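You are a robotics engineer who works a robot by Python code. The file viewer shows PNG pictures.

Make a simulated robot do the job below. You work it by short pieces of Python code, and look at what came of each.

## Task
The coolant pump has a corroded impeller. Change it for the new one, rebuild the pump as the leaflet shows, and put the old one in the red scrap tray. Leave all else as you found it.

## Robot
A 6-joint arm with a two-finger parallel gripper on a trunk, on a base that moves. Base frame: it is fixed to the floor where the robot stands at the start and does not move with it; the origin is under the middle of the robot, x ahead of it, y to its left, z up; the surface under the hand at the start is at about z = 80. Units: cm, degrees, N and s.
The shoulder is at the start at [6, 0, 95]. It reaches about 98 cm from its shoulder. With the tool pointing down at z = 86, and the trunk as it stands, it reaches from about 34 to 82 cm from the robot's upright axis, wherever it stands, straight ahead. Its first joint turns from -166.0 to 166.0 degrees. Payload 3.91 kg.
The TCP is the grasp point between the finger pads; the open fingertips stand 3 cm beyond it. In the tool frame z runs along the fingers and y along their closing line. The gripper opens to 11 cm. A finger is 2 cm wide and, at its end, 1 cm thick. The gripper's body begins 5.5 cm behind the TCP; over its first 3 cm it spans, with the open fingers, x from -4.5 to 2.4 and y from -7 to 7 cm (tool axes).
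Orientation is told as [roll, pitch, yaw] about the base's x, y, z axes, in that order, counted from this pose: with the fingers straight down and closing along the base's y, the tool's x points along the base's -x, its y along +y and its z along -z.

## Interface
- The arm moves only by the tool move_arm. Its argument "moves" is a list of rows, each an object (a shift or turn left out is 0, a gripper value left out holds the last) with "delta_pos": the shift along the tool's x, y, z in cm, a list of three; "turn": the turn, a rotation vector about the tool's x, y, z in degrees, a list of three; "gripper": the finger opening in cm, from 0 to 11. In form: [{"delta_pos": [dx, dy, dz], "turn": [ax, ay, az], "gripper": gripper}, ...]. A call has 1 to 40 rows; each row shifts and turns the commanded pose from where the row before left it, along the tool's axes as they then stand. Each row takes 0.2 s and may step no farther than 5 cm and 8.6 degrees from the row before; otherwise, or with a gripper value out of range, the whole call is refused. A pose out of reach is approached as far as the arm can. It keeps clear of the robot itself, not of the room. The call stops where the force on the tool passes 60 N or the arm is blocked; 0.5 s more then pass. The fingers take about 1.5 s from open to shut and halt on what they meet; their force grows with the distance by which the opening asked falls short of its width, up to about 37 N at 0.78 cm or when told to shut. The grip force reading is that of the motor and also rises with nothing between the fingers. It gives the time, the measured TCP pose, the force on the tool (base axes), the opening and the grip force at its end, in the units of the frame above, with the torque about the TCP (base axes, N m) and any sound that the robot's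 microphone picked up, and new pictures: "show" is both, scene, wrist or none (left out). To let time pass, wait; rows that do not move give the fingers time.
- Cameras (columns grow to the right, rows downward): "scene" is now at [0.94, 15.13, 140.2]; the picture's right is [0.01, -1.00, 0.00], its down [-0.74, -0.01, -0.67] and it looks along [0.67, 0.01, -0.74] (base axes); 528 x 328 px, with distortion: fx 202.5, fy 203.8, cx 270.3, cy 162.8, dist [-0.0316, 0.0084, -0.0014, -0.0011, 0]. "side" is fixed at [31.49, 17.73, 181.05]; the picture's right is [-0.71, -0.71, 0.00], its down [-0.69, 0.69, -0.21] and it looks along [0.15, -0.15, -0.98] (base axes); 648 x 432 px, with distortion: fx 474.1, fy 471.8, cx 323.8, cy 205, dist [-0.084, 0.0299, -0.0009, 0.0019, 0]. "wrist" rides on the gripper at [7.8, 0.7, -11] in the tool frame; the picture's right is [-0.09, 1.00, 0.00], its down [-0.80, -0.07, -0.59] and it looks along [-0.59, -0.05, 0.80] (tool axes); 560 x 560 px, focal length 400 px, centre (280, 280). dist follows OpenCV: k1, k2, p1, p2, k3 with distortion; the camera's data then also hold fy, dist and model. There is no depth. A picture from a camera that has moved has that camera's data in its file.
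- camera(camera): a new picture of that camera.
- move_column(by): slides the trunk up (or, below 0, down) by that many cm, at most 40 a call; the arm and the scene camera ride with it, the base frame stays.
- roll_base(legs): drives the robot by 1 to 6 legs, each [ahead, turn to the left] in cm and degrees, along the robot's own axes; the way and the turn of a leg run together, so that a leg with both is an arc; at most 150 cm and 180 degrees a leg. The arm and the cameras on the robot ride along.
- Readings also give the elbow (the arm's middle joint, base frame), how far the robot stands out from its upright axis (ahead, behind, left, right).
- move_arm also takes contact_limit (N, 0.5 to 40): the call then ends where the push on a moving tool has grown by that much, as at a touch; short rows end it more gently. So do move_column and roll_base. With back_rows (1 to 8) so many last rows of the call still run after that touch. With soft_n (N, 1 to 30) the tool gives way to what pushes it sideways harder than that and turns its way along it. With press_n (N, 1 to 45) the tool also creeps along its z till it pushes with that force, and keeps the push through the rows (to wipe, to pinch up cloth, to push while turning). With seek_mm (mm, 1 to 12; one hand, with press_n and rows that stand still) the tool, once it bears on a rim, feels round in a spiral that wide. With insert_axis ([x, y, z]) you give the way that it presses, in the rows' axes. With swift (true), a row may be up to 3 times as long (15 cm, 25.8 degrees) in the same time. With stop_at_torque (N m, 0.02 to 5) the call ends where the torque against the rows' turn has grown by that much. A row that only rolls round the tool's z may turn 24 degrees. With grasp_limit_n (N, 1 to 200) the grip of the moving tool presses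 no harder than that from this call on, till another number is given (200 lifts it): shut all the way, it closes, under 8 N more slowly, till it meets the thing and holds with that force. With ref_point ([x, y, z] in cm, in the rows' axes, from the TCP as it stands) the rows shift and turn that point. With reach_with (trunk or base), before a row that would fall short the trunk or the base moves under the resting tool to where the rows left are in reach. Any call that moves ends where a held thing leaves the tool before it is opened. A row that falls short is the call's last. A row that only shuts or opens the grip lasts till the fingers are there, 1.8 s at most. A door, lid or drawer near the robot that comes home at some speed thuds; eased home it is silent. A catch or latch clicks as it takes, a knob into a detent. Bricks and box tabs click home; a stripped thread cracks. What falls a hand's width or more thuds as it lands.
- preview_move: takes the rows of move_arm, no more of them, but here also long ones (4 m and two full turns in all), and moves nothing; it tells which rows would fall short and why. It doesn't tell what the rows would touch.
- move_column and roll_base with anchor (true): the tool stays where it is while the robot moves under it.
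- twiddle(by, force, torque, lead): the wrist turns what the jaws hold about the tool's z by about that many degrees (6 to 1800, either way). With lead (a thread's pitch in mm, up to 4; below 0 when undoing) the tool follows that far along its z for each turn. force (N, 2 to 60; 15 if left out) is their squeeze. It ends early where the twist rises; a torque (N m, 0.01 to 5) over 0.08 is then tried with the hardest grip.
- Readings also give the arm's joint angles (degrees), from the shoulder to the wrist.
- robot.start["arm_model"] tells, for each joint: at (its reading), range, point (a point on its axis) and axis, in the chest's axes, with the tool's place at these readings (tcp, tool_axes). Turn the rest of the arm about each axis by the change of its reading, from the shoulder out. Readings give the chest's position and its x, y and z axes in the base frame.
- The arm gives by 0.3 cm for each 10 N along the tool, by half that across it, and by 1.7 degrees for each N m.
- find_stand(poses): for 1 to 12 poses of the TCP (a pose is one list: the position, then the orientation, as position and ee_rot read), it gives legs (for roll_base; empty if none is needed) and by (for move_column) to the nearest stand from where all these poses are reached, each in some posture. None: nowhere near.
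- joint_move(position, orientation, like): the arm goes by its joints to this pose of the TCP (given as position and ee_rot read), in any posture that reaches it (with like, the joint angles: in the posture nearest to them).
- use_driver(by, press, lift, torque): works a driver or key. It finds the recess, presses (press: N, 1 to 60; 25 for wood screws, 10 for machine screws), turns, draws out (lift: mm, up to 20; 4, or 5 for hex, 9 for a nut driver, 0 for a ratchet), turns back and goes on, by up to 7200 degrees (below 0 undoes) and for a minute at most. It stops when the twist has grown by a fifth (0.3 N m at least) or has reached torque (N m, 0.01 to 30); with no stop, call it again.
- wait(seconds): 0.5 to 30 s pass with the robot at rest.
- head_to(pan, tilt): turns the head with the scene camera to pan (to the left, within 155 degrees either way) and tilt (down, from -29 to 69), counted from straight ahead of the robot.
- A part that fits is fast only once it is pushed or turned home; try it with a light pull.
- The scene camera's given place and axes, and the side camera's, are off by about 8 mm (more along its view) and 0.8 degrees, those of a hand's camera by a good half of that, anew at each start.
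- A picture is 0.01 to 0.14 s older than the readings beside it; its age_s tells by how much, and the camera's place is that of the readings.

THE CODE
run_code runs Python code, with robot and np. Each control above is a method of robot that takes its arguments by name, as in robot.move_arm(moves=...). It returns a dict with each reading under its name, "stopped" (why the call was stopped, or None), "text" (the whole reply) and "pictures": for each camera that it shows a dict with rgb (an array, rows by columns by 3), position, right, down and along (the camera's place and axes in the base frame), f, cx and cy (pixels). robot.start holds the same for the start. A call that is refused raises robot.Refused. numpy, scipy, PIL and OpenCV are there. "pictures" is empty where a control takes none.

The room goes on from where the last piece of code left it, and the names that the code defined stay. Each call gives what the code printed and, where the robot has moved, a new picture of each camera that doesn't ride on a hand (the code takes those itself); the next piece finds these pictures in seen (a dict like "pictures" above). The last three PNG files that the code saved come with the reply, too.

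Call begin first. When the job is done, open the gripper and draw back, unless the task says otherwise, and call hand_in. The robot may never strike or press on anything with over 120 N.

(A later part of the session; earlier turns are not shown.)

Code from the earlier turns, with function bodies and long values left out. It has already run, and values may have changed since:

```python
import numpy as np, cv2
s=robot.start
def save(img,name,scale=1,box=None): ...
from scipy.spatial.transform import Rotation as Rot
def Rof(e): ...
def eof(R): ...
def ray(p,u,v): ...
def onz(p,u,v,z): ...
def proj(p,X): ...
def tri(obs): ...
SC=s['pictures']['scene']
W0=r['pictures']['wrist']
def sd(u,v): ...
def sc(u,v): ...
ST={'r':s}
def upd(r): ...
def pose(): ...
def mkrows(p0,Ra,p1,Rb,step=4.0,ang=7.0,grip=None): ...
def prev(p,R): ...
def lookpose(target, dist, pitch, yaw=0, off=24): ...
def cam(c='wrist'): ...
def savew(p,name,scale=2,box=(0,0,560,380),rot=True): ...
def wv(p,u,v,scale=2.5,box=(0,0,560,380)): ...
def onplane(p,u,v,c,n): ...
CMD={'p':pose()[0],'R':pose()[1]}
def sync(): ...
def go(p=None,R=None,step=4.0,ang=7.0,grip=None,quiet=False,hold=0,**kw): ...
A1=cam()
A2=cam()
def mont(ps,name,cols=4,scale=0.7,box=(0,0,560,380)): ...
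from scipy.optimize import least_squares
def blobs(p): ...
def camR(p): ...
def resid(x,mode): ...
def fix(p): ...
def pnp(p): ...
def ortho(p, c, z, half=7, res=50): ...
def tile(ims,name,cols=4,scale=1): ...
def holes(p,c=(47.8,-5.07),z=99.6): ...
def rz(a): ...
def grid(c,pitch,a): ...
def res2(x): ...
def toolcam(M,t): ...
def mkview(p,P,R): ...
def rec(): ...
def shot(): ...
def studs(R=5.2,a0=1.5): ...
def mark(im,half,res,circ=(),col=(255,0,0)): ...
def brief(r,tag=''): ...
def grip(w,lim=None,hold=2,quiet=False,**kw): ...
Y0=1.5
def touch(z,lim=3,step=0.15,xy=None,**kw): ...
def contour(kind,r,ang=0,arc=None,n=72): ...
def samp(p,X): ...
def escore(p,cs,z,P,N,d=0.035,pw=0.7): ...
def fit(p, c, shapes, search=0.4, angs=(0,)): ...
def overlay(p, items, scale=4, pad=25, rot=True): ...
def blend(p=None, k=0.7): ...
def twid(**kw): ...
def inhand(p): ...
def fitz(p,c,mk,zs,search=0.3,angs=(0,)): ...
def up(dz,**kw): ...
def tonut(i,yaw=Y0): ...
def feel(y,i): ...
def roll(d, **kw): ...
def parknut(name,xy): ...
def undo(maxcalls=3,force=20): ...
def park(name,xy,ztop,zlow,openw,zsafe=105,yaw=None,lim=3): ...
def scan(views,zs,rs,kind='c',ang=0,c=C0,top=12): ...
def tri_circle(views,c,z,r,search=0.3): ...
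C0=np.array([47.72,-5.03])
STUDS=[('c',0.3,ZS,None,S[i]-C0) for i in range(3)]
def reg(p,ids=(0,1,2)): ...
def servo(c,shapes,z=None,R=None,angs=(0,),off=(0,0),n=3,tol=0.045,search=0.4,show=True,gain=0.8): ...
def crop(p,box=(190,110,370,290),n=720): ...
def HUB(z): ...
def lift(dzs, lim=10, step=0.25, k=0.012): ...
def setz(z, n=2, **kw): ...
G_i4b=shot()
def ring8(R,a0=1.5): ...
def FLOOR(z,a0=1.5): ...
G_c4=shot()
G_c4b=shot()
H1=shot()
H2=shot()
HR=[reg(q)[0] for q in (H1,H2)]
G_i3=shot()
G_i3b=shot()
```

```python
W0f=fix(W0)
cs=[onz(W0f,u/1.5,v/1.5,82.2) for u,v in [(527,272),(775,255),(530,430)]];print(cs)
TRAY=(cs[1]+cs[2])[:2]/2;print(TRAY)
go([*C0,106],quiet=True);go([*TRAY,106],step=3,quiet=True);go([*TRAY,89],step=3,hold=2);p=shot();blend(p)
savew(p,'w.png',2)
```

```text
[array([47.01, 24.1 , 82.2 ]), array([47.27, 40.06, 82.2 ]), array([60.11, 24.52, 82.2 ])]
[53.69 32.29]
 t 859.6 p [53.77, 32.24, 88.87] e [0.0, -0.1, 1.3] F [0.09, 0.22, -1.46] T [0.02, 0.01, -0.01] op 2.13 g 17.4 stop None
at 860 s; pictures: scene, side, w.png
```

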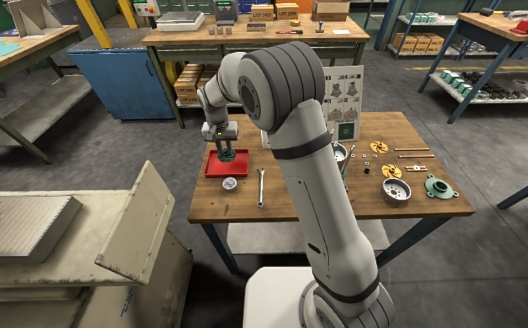

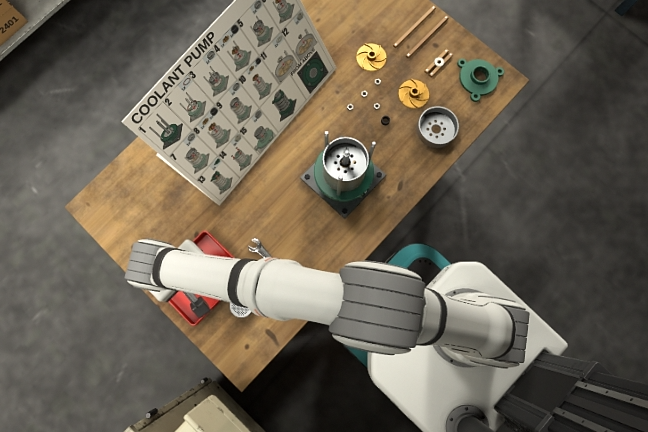

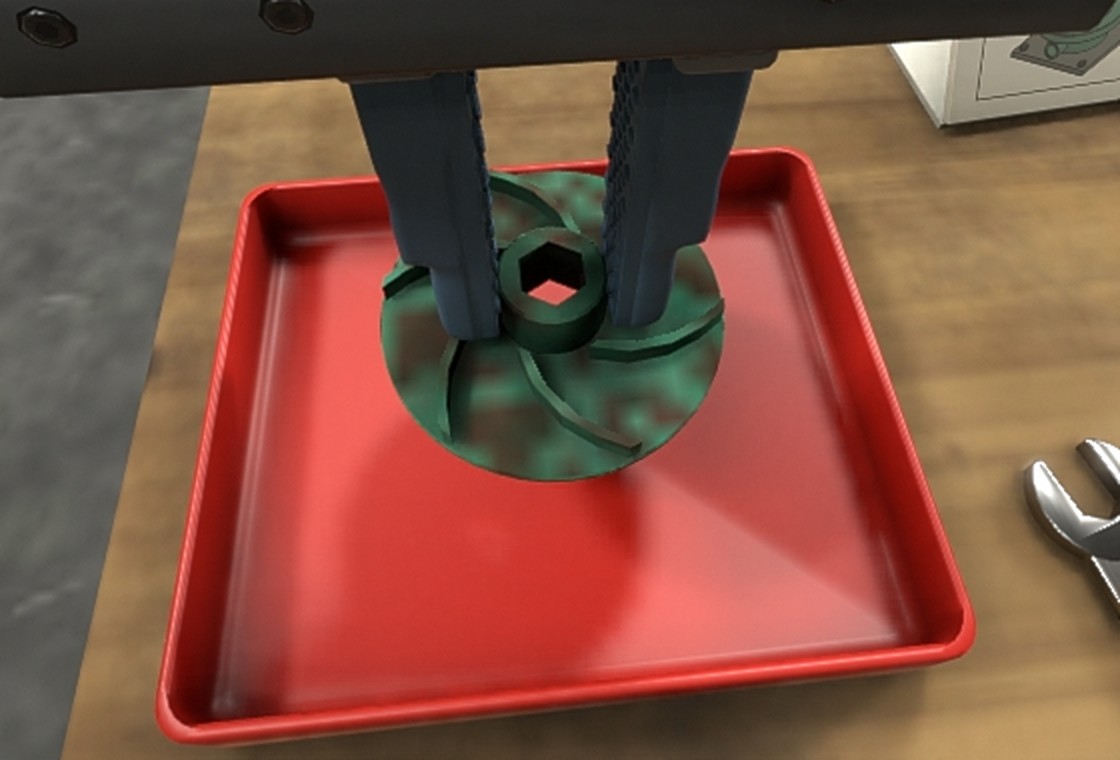

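```python
go([*TRAY,85.6],step=1,contact_limit=3,quiet=True)
r=touch(83.5,lim=2.5,step=0.12);assert r['stopped']
grip(3.4,quiet=True);up(5,step=1.5,quiet=True,hold=1);savew(shot(),'w0.png',1.5)
go([*TRAY,105],quiet=True);go([*C0,105],[0,0,Y0],quiet=True,grip=8,hold=1);blend()
go([C0[0]+4,C0[1],102.5],[0,12,Y0],hold=2,quiet=True);H1=shot()
go([*C0,102.5],[0,0,Y0],hold=2,quiet=True);H2=shot();blend(H2)
go([C0[0]-2,C0[1],103],[0,-12,Y0],hold=2,quiet=True);H3=shot()
tile([crop(H1,(200,50,360,210),480),crop(H2,(200,100,360,260),480),crop(H3,(200,90,360,250),480)],'m.png',3)
go([*C0,104],[0,0,Y0],quiet=True)
HR=[reg(q)[0] for q in (H1,H2,H3)]
for q in HR: print([ (round(float(escore(q,C0,96.2,*contour('h',0.6,a))[0]),1)) for a in range(24,42,2)])
print(tri([wv(fix(A1),609,496),wv(fix(A2),683,511)]))
NI=tri([wv(fix(A1),609,496),wv(fix(A2),683,511)])[0][:2]
go([62,-31,104],quiet=True,grip=3.4);go([*NI,87],hold=2,step=3);blend()
print(fitz(shot(),NI,HUB,np.arange(81.3,82.1,0.1),0.5,angs=range(0,60,4)))
savew(shot(),'w.png',2)
```

```text
t 864.7 p [53.61, 32.54, 84.27] e [0.0, -0.1, 1.3] F [-0.4, 0.0, -1.8] T [-0.01, 0.02, 0.03] op 2.13 g 17.8 stop stopped in row 14: the force on the tool changed by as much as was asked; the commanded pose now lies on the row's line, as far along as the tool got
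   >> stopped in row 14: the force on the tool changed by as much as was asked; the commanded pose now lies on the row's line, as far along as the tool got
[15.0, 15.4, 15.4, 15.2, 14.9, 14.4, 13.7, 12.9, 12.3]
[9.8, 10.2, 10.4, 10.6, 10.9, 11.0, 11.1, 11.1, 10.9]
[13.0, 13.2, 13.3, 13.6, 13.7, 13.6, 13.4, 13.2, 12.7]
(array([ 63.63, -30.78,  81.75]), [array([-0.5,  0.2]), array([ 0.7, -0.3])])
 t 878.2 p [63.6, -30.71, 86.96] e [-0.4, -0.1, 1.7] F [0.4, -0.53, -0.59] T [0.0, 0.02, 0.01] op 3.36 g 0.1 stop None
(array([ 63.74, -30.84]), np.float64(81.3), np.float64(48.0), np.float32(24.228062))
at 878 s; pictures: scene, side, w0.png, m.png, w.png
```

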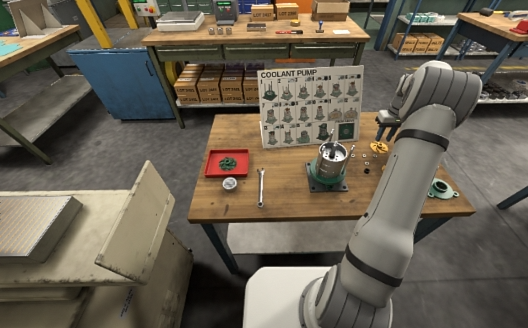

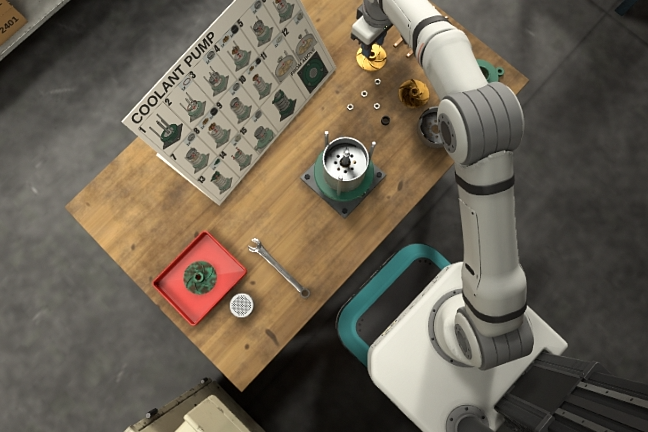

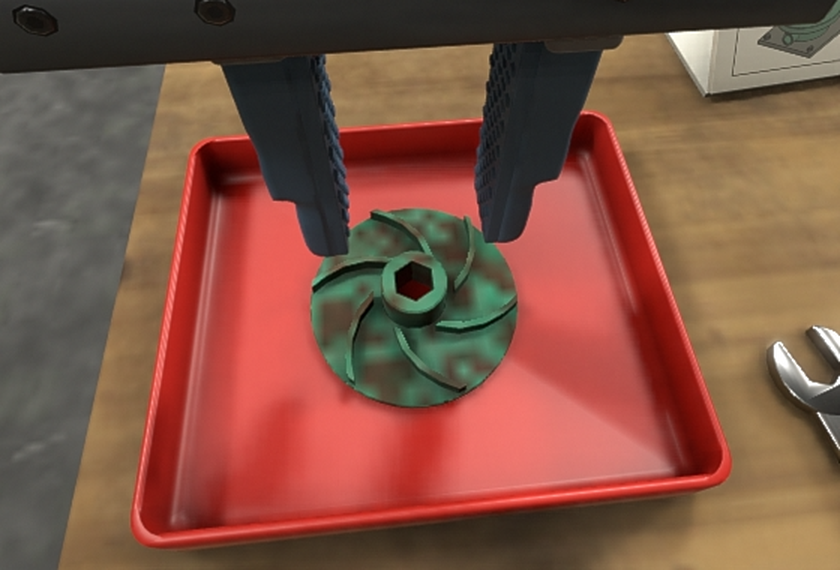

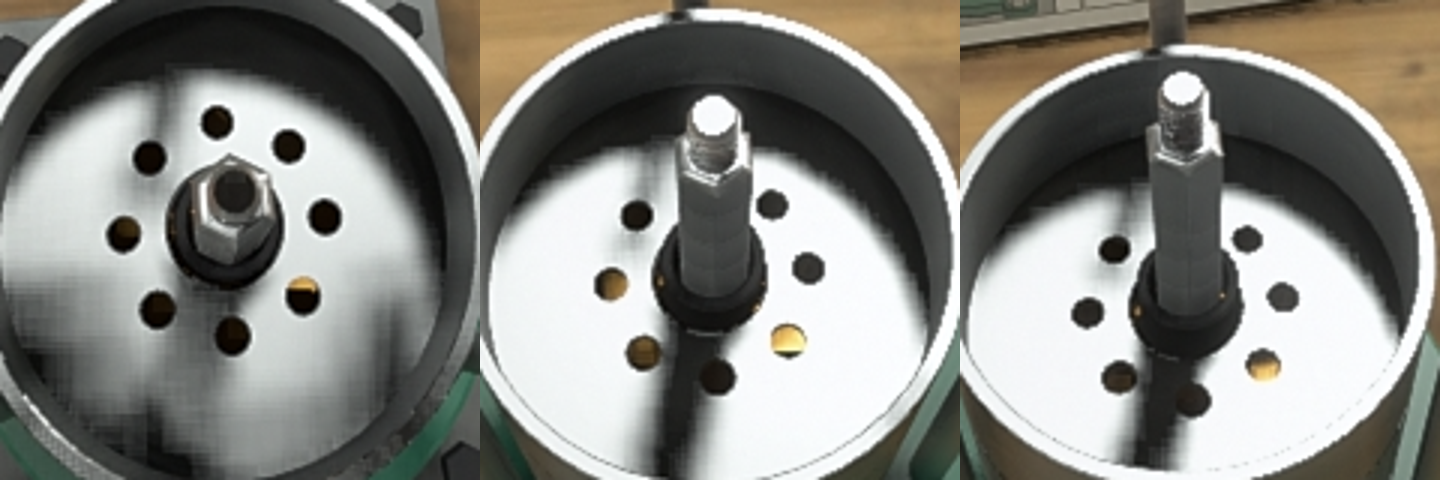

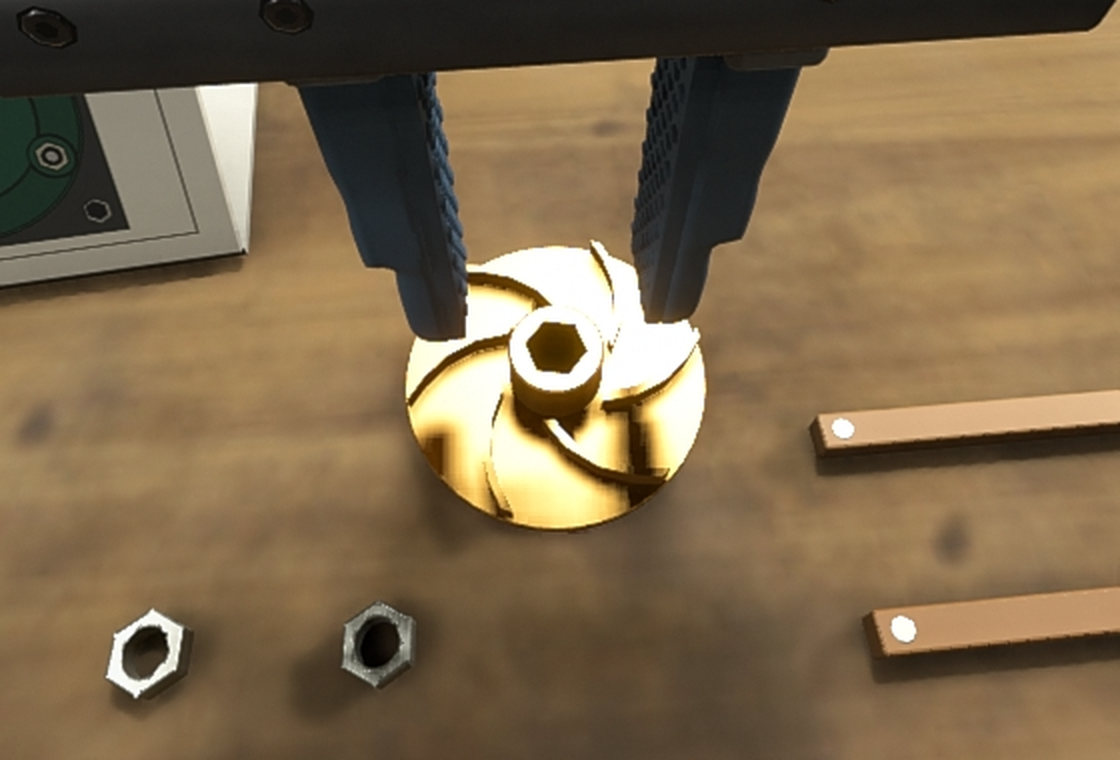

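```python
go([*NI,86.5],[0,0,18],hold=2,quiet=True)
cc,a,p=servo(NI,HUB(81.8),None,[0,0,18],angs=range(96,121,3))
go([*NI,84.8],step=0.5,contact_limit=4,quiet=True);setz(84.1,step=0.2,contact_limit=3)
grip(0,25,hold=4)
up(1,step=0.3,quiet=True);up(5,step=2,hold=3);p=shot()
def meas_imp(p):
    q=inhand(p)
    for z in (-2.2,-2.3,-2.4): print(z,fit(q,(0,0),HUB(z),0.35,range(78,103,3)),fit(q,(0,0),[('c',3.57,z-1.35,(100,260))],0.35)[0])
for q in (G_i4b,G_i3b,p): meas_imp(q);print()
tile([crop(q,(170,100,390,320),480) for q in (G_i4b,G_i3b,p)],'m.png',3)
```

```text
servo 0 fit [ 63.51 -30.78] 112.0 21.2 d [-0.3   0.07] dz -0.11 [ 0.06  0.   18.15]
 servo 1 fit [ 63.45 -30.94] 110.0 21.0 d [-0.03 -0.05] dz -0.0 [ 0.   -0.01 17.97]
 servo 2 fit [ 63.48 -30.92] 109.0 21.0 d [-0.01 -0.03] dz -0.03 [ 0.01 -0.   17.97]
setz t 883.4 p [63.41, -30.91, 84.11] e [0.0, 0.0, 18.0] F [0.24, 0.25, -0.25] T [-0.01, 0.04, 0.01] op 3.36 g 0.0 stop None
grip t 885.4 p [63.41, -30.86, 84.12] e [0.1, 0.0, 18.0] F [-0.31, 0.09, 0.64] T [0.01, 0.04, -0.01] op 2.11 g 21.3 stop None
 t 888.1 p [63.38, -30.86, 90.29] e [0.1, 0.0, 18.0] F [-0.32, 0.21, -0.8] T [-0.04, -0.01, 0.01] op 2.11 g 21.8 stop None
-2.2 (array([-0.11, -0.01]), np.float64(95.0), np.float32(21.562897)) [-0.02  0.01]
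-2.3 (array([-0.04, -0.01]), np.float64(94.0), np.float32(23.123352)) [-0.    0.01]
-2.4 (array([ 0.02, -0.01]), np.float64(93.0), np.float32(24.639124)) [0.02 0.01]

-2.2 (array([-0.07,  0.01]), np.float64(91.0), np.float32(13.753185)) [-0.06 -0.  ]
-2.3 (array([-0.01, -0.  ]), np.float64(91.0), np.float32(14.097387)) [-0.03 -0.  ]
-2.4 (array([ 0.05, -0.01]), np.float64(91.0), np.float32(14.398357)) [-0.01 -0.  ]

-2.2 (array([-0.19, -0.05]), np.float64(92.0), np.float32(18.632866)) [0.01 0.03]
-2.3 (array([-0.13, -0.05]), np.float64(92.0), np.float32(19.276226)) [0.04 0.02]
-2.4 (array([-0.07, -0.05]), np.float64(92.0), np.float32(19.722387)) [0.07 0.02]
at 888 s; pictures: scene, side, o.png, m.png
```

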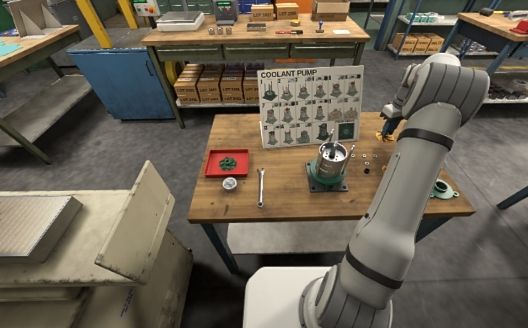

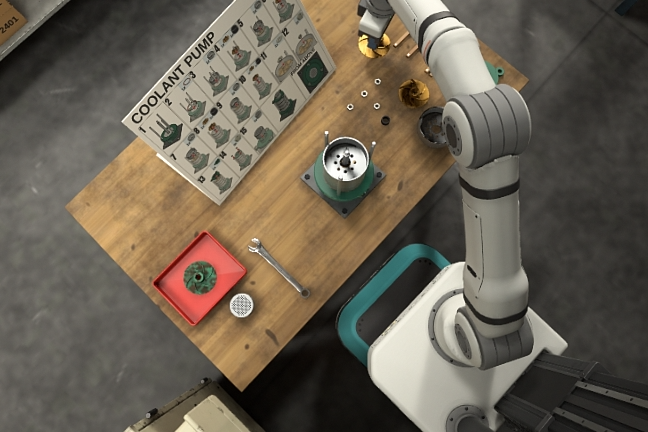

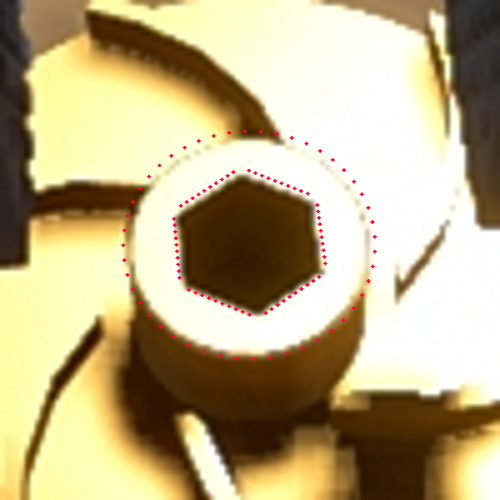

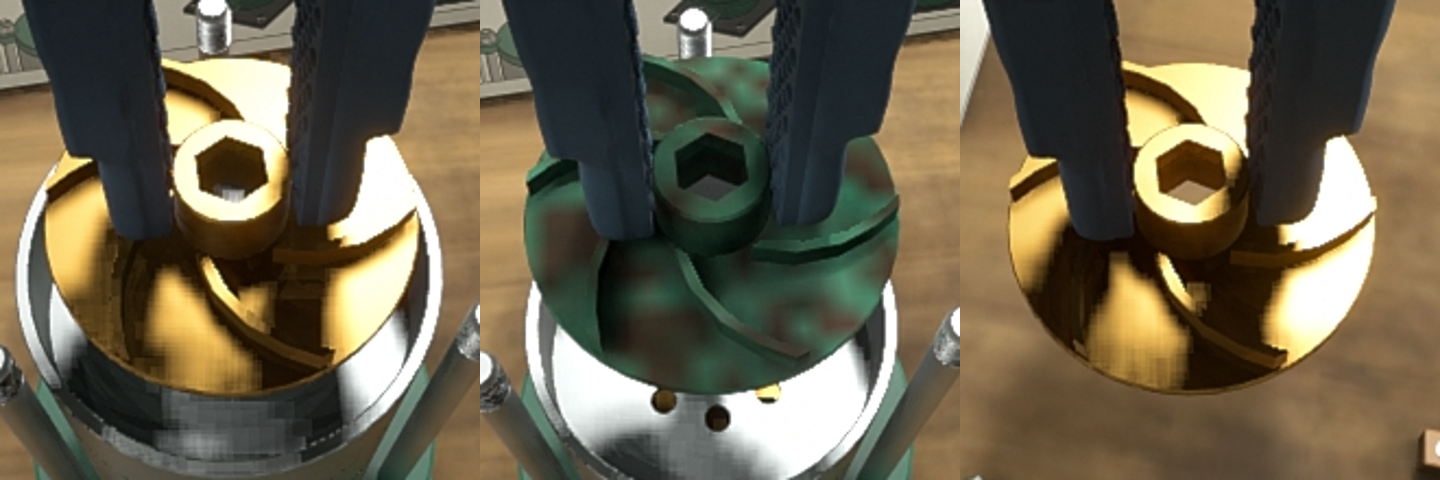

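```python
go([*NI,104.5],quiet=True,step=3);go([*C0,104.5],[0,0,1.0],step=3,quiet=True,hold=1);blend()
go([*C0,102.7],[0,0,1.0],hold=2,quiet=True)
cc,a,p=servo(C0,STUDS,None,[0,0,1.0],n=4)
def down(z,stage=0.4,lim=5,step=0.1,k=0.012,show=True):
    while CMD['p'][2]>z+0.01:
        t=max(z,CMD['p'][2]-stage)
        r=touch(t,lim=lim,step=step,hold=3,quiet=True)
        if r['stopped']: return r
        F=np.array(r['mean force'])
        if show: print('  z',round(t,2),r['position'],'F',F,'T',r['wrist_torque'])
        if np.linalg.norm(F[:2])>1.3: go(CMD['p']+[*(F[:2]*k),0],quiet=True)
    return r
r=down(101.0,0.6,3,0.15)
p=shot();tile([crop(p,(220,170,340,290))],'m.png',1)
print(fit(p,C0,STUDS)[0]-p['P'][:2])
```

```text
t 891.8 p [52.18, -12.75, 104.82] e [0.0, 0.0, 6.0] F [0.1, 0.5, 0.1] T [-0.05, -0.03, 0.02] op 0.0 g 0.1 stop stopped in row 10: the held thing left the tool; the commanded pose is now the measured one
   >> heard: thud
   >> stopped in row 10: the held thing left the tool; the commanded pose is now the measured one
 servo 0 fit [47.69 -4.98] 0 18.0 d [-0.1   0.09] dz -0.12 [ 0.18 -0.27  1.22]
 servo 1 fit [47.71 -5.03] 0 18.3 d [-0.07 -0.06] dz -0.13 [ 0.18 -0.18  1.3 ]
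 servo 2 fit [47.73 -5.  ] 0 18.4 d [0.01 0.05] dz -0.14 [ 0.17 -0.16  1.21]
 servo 3 fit [47.74 -5.06] 0 18.3 d [ 0.01 -0.05] dz -0.17 [ 0.17 -0.16  1.26]
  z 101.97 [47.69, -5.1, 102.09] F [ 0.29 -0.2   0.02] T [-0.02, -0.02, -0.01]
  z 101.37 [47.71, -4.91, 101.46] F [ 0.11 -0.42 -0.1 ] T [0.0, -0.01, 0.02]
  z 101.0 [47.62, -5.09, 101.12] F [-0.09 -0.13  0.24] T [0.01, 0.01, 0.05]
[-0.01  0.01]
at 900 s; pictures: scene, side, o.png, m.png
```

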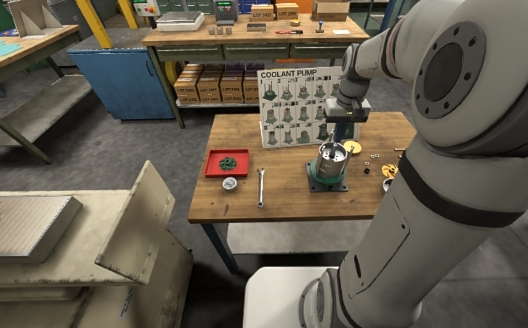

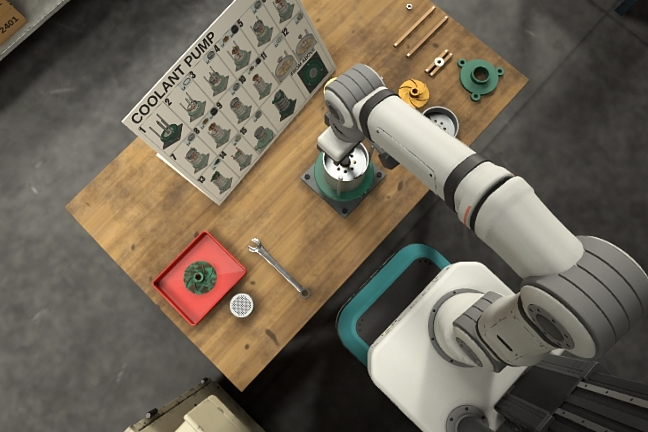

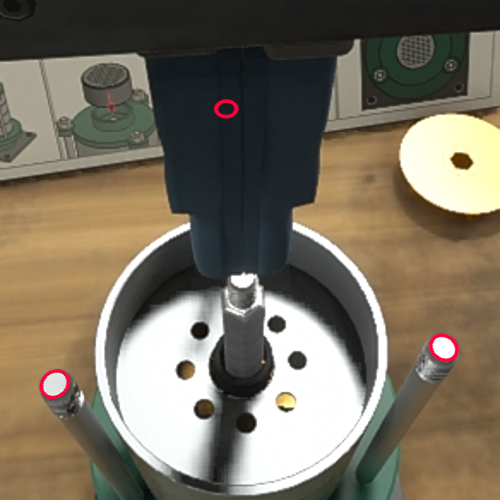

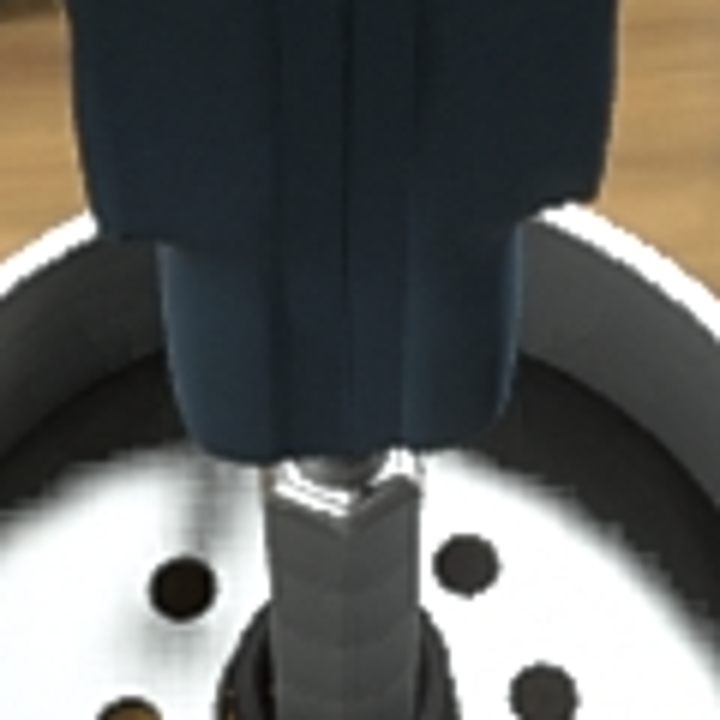

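```python
_go=go
def go(*a,**k):
    r=_go(*a,**k)
    if r['stopped'] and 'as much as was asked' not in r['stopped']: raise RuntimeError(r['stopped'])
    return r
go([*C0,106],quiet=True,step=1);grip(11,quiet=True)
go([56,-22,104],[0,0,0],hold=2,quiet=True);V1=shot();savew(V1,'w1.png',2.5)
go([62,-40,102],[0,0,0],hold=2,quiet=True);V2=shot();savew(V2,'w2.png',2.5)
go([45,5,108],[0,0,0],hold=2,quiet=True)
q=cam('side');save(q,'s.png',4,(280,0,560,200))
```

```text
at 910 s; pictures: scene, side, w1.png, w2.png, s.png
```

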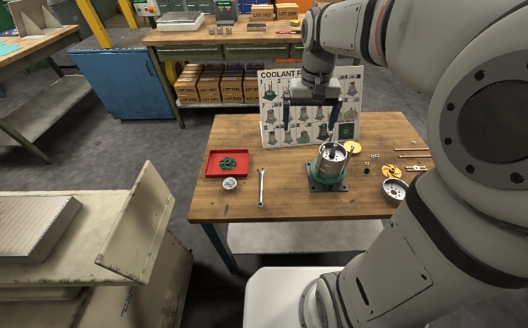

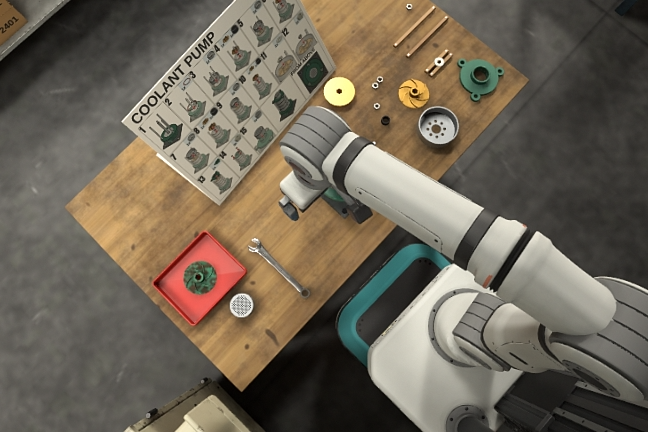

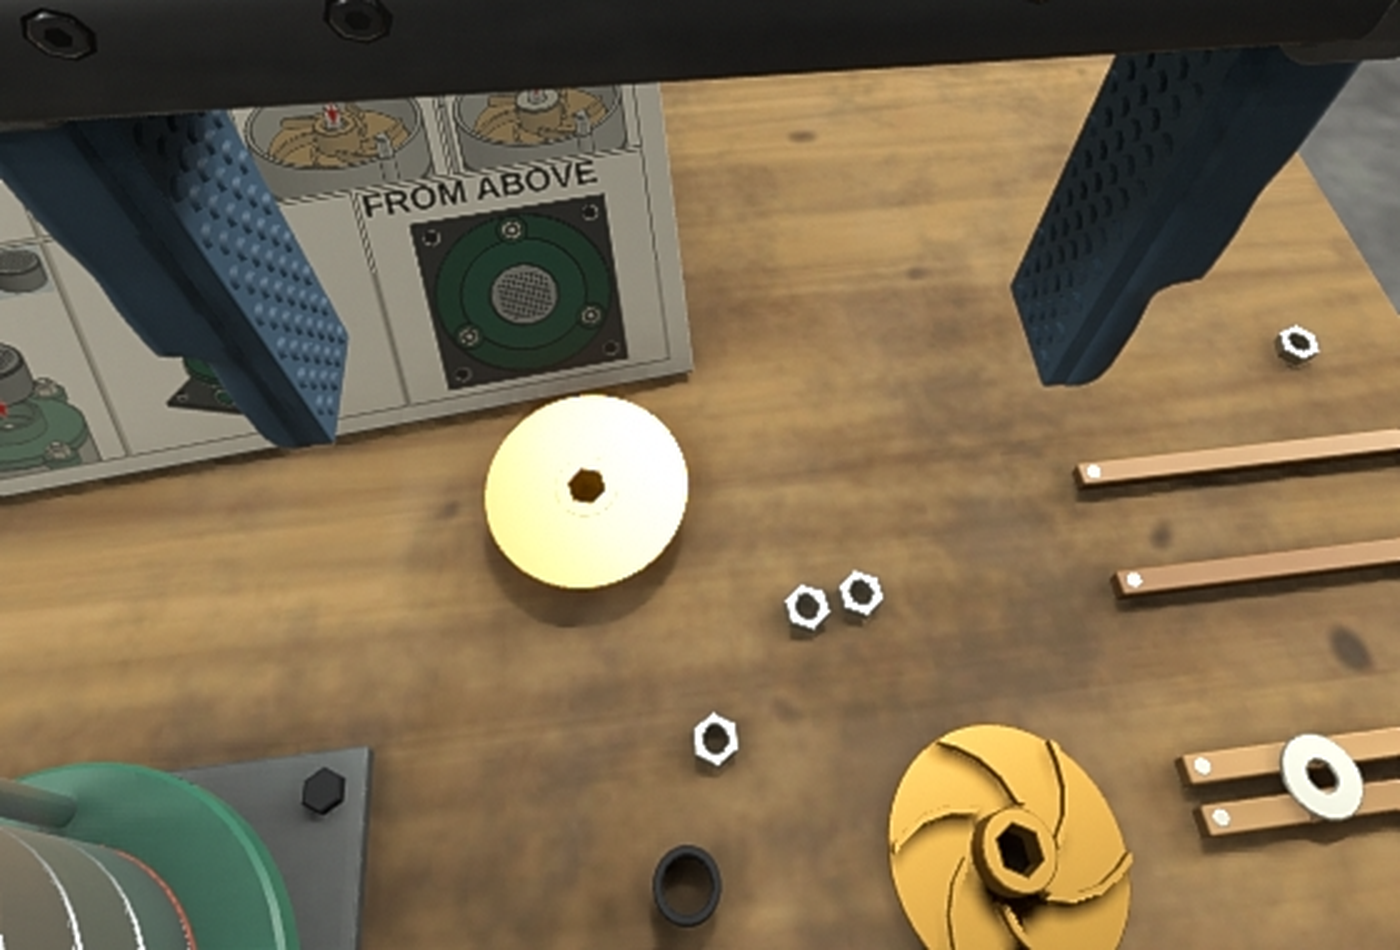

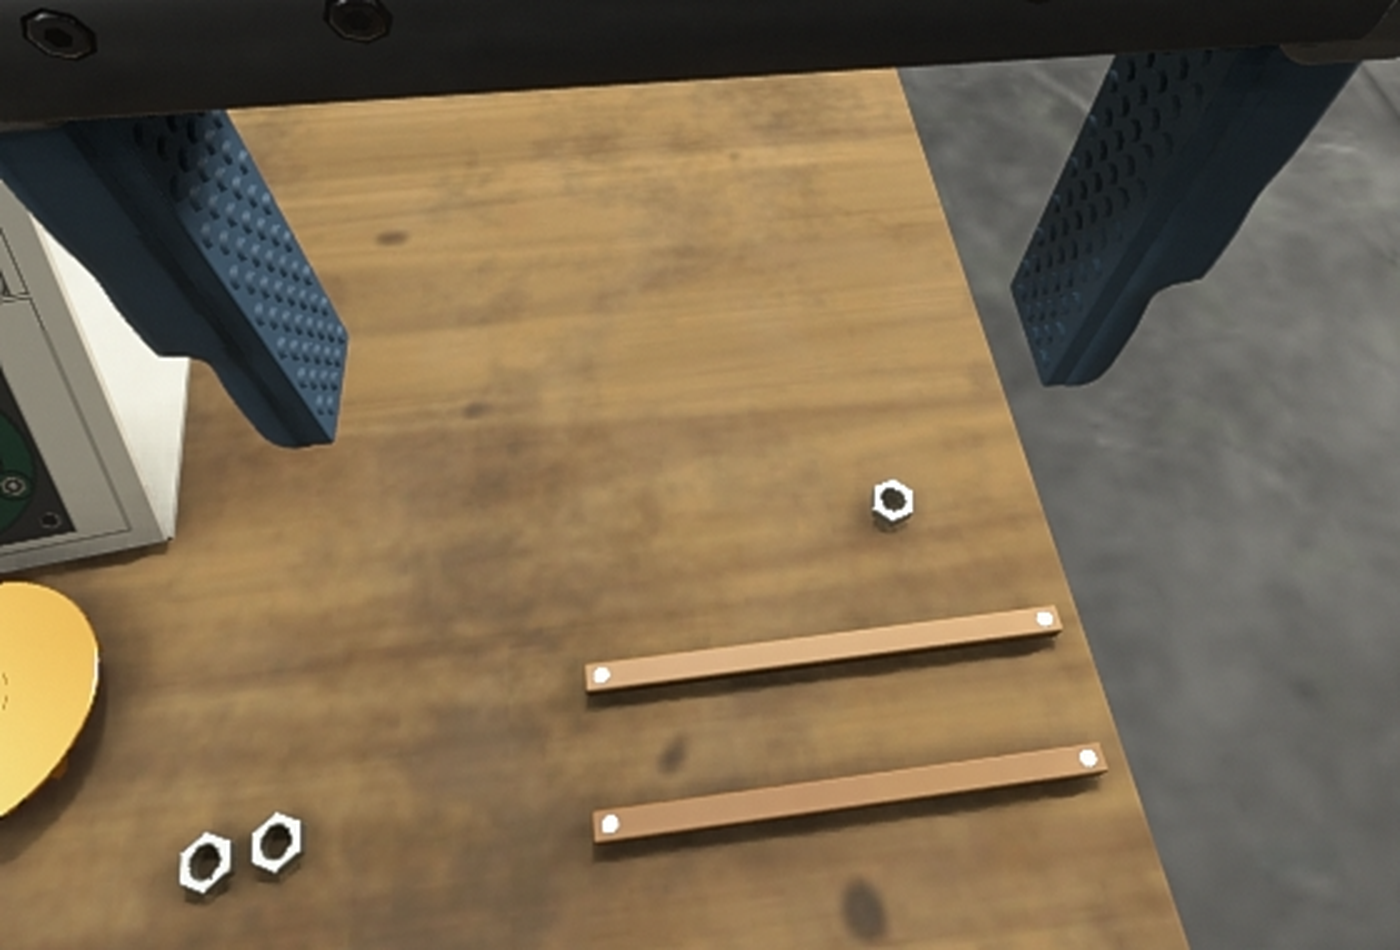

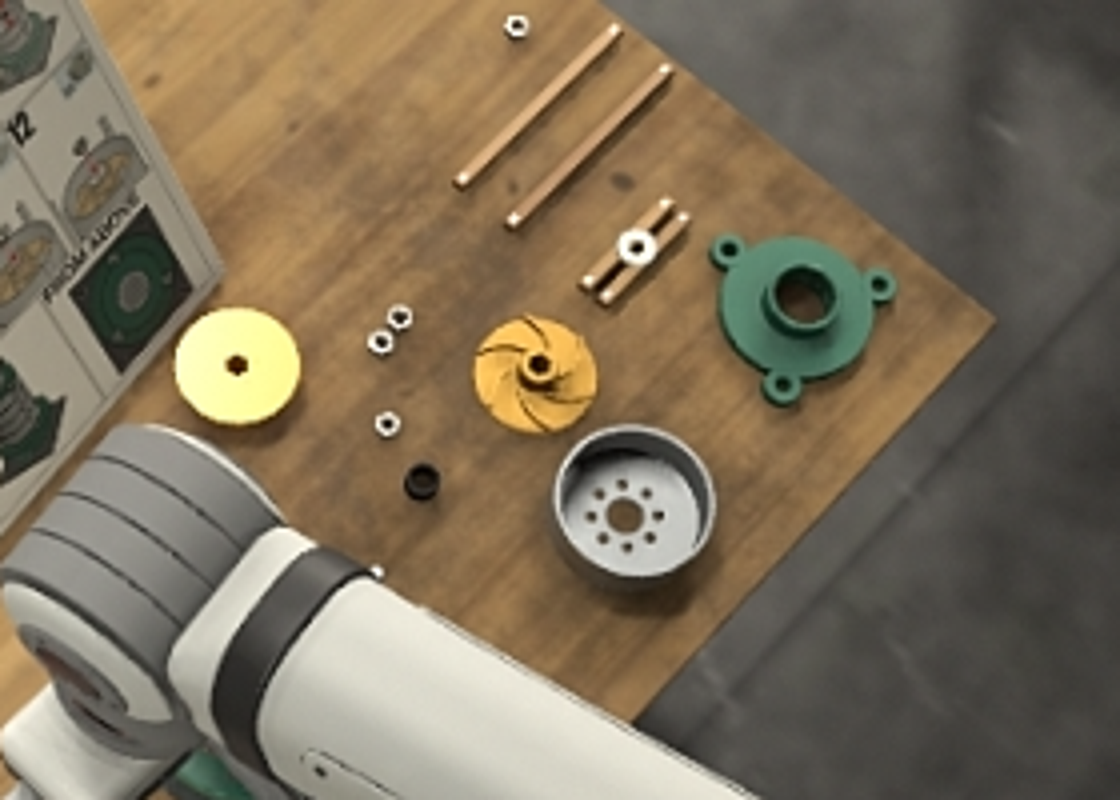

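```python
cc=fitz(V1,(61.5,-18.5),lambda z:[('c',3.57,z),('h',0.635,z)],[81.7],1.2,angs=range(0,60,6));print(cc);UI=cc[0]
r=robot.head_to(pan=55,tilt=62);upd(r);HS=r['pictures']['scene'];save(HS,'h.png',2.5)
r=robot.head_to(pan=0.8,tilt=47.9);upd(r)
def prevpath(L):
    p0,Ra=CMD['p'],CMD['R'];rows=[]
    for p,R in L:
        Rb=Rof(R) if np.ndim(R)==1 else R;p=np.array(p,float)
        rows+=mkrows(p0,Ra,p,Rb,step=25,ang=30);p0,Ra=p,Rb
    print(len(rows),robot.preview_move(moves=rows)['text'])
RH=Rof([0,-90,1.5]);print(RH)
def rollz(R,d): return R@Rot.from_euler('z',d,degrees=True).as_matrix()
for sg in (1,-1):
    prevpath([([36,32,100],[0,0,1.5]),([36,32,97],RH),([35.5,32,81.1],RH),([44,32,96],RH),([44,32,96],rollz(RH,90*sg)),([44,32,96],rollz(RH,180*sg)),([35.5,32,81.1],rollz(RH,180*sg)),([28,32,81.1],rollz(RH,180*sg))])
print(s['arm_model']['range'])
```

```text
(array([ 62.21, -18.68]), 81.7, np.float64(50.0), np.float32(20.105438))
[[-0.   -0.03  1.  ]
 [-0.    1.    0.03]
 [-1.    0.   -0.  ]]
16 would fall short: row 6, 7, 8, 9, 10, 11, 12, 13, 14, 15, 16 (row 6: joint 6 at its end (1 is at the shoulder); short by 9.8 cm and 0.0 degrees; another posture of the arm reaches the last pose; with reach_with the robot looks for a place from which the rows are in reach)
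16 would fall short: row 6, 7 (row 6: joint 6 at its end (1 is at the shoulder); short by 9.8 cm and 0.0 degrees; another posture of the arm reaches the last pose; with reach_with the robot looks for a place from which the rows are in reach)
[[-164.0, 164.0], [-84.0, 118.0], [0.0, 0.0], [2.0, 147.0], [-164.0, 164.0], [-115.0, 115.0], [-172.0, 172.0]]
at 914 s; pictures: scene, side, h.png
```

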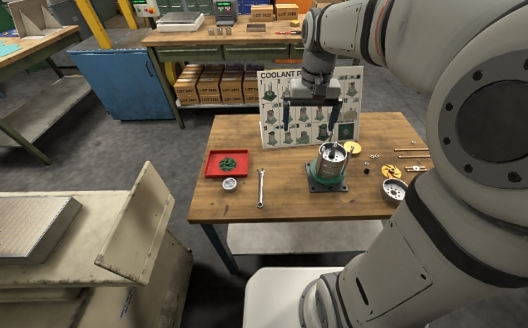

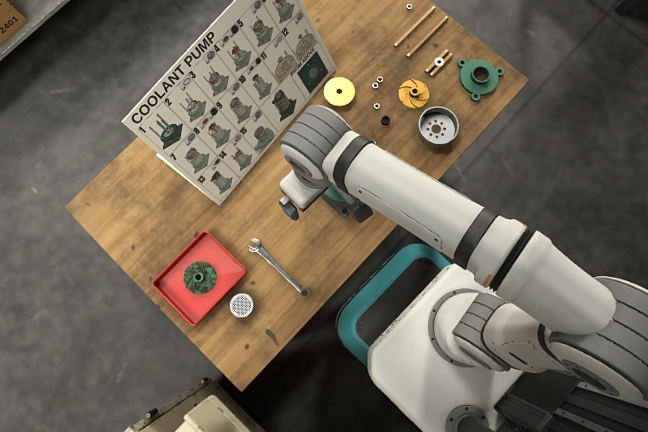

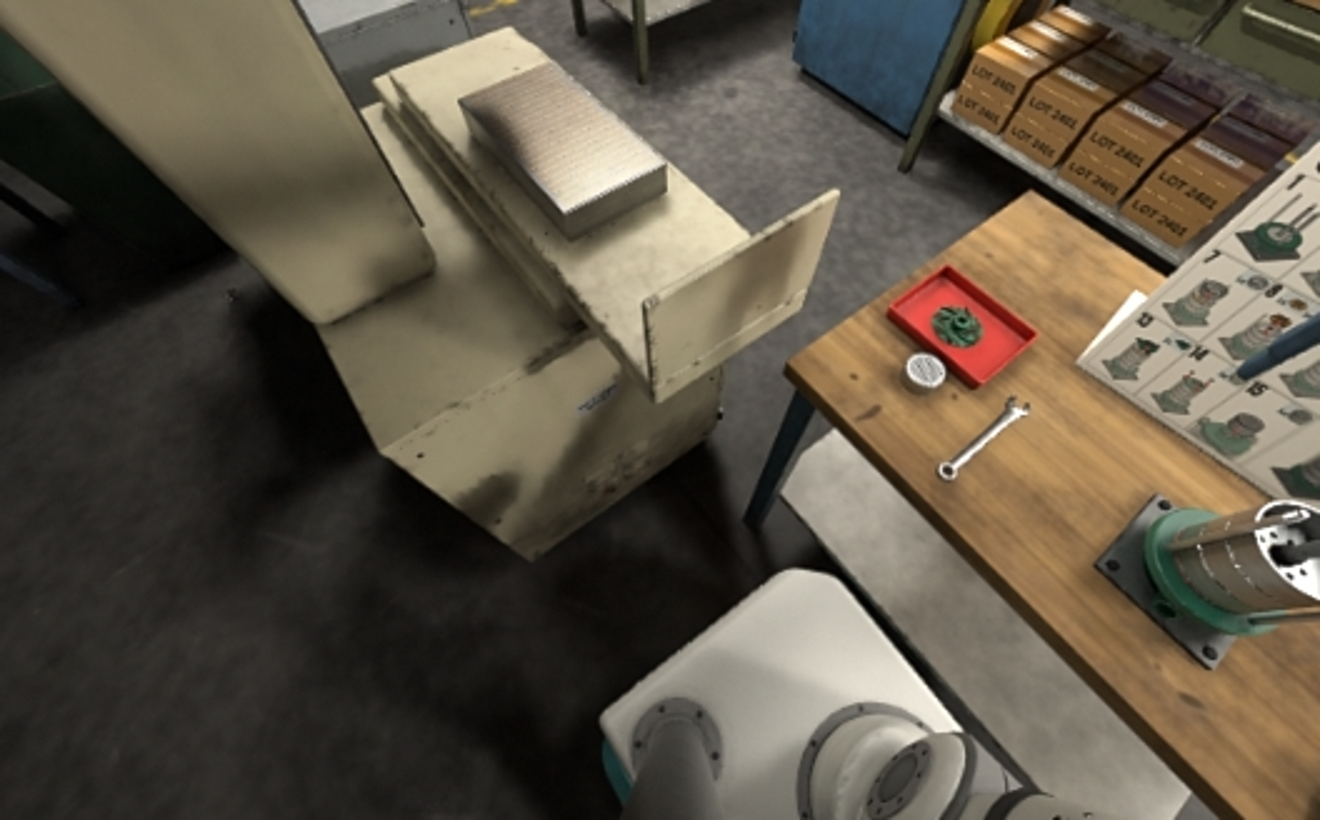

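```python
AM=s['arm_model'];JA=np.array(AM['at']);JP=np.array(AM['point']);JX=np.array(AM['axis']);JI=[0,1,3,4,5,6]
TA=np.array(AM['tool_axes']).T;TP=np.array(AM['tcp']);JR=np.array(AM['range'])
def fk(q,chest=np.array([0,0,95.05])):
    R=np.eye(3);t=np.zeros(3);pts=[]
    for i in JI:
        pts.append(R@JP[i]+t+chest)
        Ri=Rot.from_rotvec(JX[i]/np.linalg.norm(JX[i])*np.radians(q[i]-JA[i])).as_matrix()
        t=t+R@(JP[i]-Ri@JP[i]);R=R@Ri
    return R@TP+t+chest,R@TA,pts
def ik(p,R,q0,chest=np.array([0,0,95.05])):
    def f(x):
        q=np.zeros(7);q[JI]=x;P,Rr,_=fk(q,chest);return np.r_[P-p,np.degrees(Rot.from_matrix(Rr@R.T).as_rotvec())*0.5]
    so=least_squares(f,np.array(q0)[JI]);q=np.zeros(7);q[JI]=so.x;return q,so.cost
def follow(L,q0=None,chest=np.array([0,0,95.05]),start=None,show=True):
    q=np.array(ST['r']['joint angles'] if q0 is None else q0);p0,Ra=start or (CMD['p'],CMD['R']);out=[]
    for p,R in L:
        Rb=Rof(R) if np.ndim(R)==1 else R;p=np.array(p,float);rv=Rot.from_matrix(Ra.T@Rb).as_rotvec()
        for u in np.linspace(0,1,9)[1:]: q,c=ik(p0+u*(p-p0),Ra@Rot.from_rotvec(u*rv).as_matrix(),q,chest)
        pts=fk(q,chest)[2];out.append(q)
        if show: print(p,q.round(0),round(c,3),'elbow',pts[2].round(0),'wrist',pts[4].round(0))
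        p0,Ra=p,Rb
    return out
print(fk(ST['r']['joint angles'])[0],ST['r']['position'])
for y,yaw in ((32,1.5),(28,1.5),(25,-10),(-30,1.5),(-20,1.5),(-45,1.5)):
    RH=Rof([0,-90,yaw]);follow([([40,y,100],[0,0,yaw]),([40,y,97],RH),([36,y,81.1],RH)]);print()
# guard of the grinder
for a,b in [((838,190),(148,160)),((645,302),(96,262))]:
    for z in (95,100,105): print(z,onz(HS,a[0]/2.5,a[1]/2.5,z),onz(SC,*b,z))
```

```text
[ 44.76   5.03 108.11] [44.79, 4.99, 108.06]
[ 40.  32. 100.] [-43.  12.   0. 104.   0.  64.  42.] 0.0 elbow [ 15.   8. 133.] wrist [ 40.  32. 120.]
[40. 32. 97.] [ -67.   22.    0.  139. -114.   82.  162.] 0.0 elbow [ 13.  17. 131.] wrist [20. 31. 97.]
[36.  32.  81.1] [ -73.   49.    0.  136. -108.   92.  185.] 0.0 elbow [ 15.  31. 118.] wrist [16. 31. 81.]

[ 40.  28. 100.] [-39.   8.   0. 109.   0.  63.  38.] 0.0 elbow [ 13.   6. 134.] wrist [ 40.  28. 120.]
[40. 28. 97.] [ -64.   19.    0.  145. -117.   83.  166.] 0.0 elbow [ 13.  15. 132.] wrist [20. 27. 97.]
[36.  28.  81.1] [ -71.   50.    0.  142. -110.   94.  191.] 0.0 elbow [ 17.  31. 118.] wrist [16. 27. 81.]

[ 40.  25. 100.] [-36.   6.   0. 112.   0.  62.  46.] 0.0 elbow [ 12.   5. 134.] wrist [ 40.  25. 120.]
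[40. 25. 97.] [ -64.   20.    0.  143. -105.   85.  164.] 0.0 elbow [ 14.  16. 131.] wrist [20. 29. 97.]
[36.  25.  81.1] [-71.  49.   0. 140. -99.  92. 190.] 0.0 elbow [ 17.  31. 118.] wrist [16. 29. 81.]

[ 40. -30. 100.] [ 41.  10.   0. 107.   0.  63. -43.] 0.0 elbow [ 14.  -7. 134.] wrist [ 40. -30. 120.]
[ 40. -30.  97.] [  66.   21.    0.  140.  111.   83. -163.] 0.0 elbow [ 13. -17. 131.] wrist [ 20. -31.  97.]
[ 36.  -30.   81.1] [  73.   49.    0.  138.  106.   92. -187.] 0.0 elbow [ 16. -31. 118.] wrist [ 16. -31.  81.]

[ 40. -20. 100.] [ 30.   2.   0. 117.   0.  61. -32.] 0.0 elbow [ 10.  -3. 135.] wrist [ 40. -20. 120.]
[ 40. -20.  97.] [  57.   15.    0.  154.  121.   84. -171.] 0.0 elbow [ 14. -12. 133.] wrist [ 20. -21.  97.]
[ 36.  -20.   81.1] [  65.   52.    0.  151.  112.   99. -202.] 0.0 elbow [ 20. -31. 117.] wrist [ 16. -21.  81.]

[ 40. -45. 100.] [ 53.  25.   0.  85.   0.  70. -54.] 0.0 elbow [ 18. -16. 130.] wrist [ 40. -45. 120.]
[ 40. -45.  97.] [  73.   33.    0.  116.  103.   82. -149.] 0.0 elbow [ 13. -24. 127.] wrist [ 20. -46.  97.]
[ 36.  -45.   81.1] [  78.   53.    0.  114.  100.   88. -167.] 0.0 elbow [ 13. -33. 116.] wrist [ 16. -46.  81.]

95 [43.98 52.94 95.  ] [42.27 53.28 95.  ]
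100 [ 38.47  49.22 100.  ] [ 37.7   49.06 100.  ]
105 [ 32.97  45.49 105.  ] [ 33.13  44.84 105.  ]
95 [14.13 51.92 95.  ] [12.93 52.23 95.  ]
100 [ 12.07  48.31 100.  ] [ 11.61  48.13 100.  ]
105 [ 10.02  44.7  105.  ] [ 10.28  44.02 105.  ]
at 914 s; pictures: none, as the robot has not moved
```

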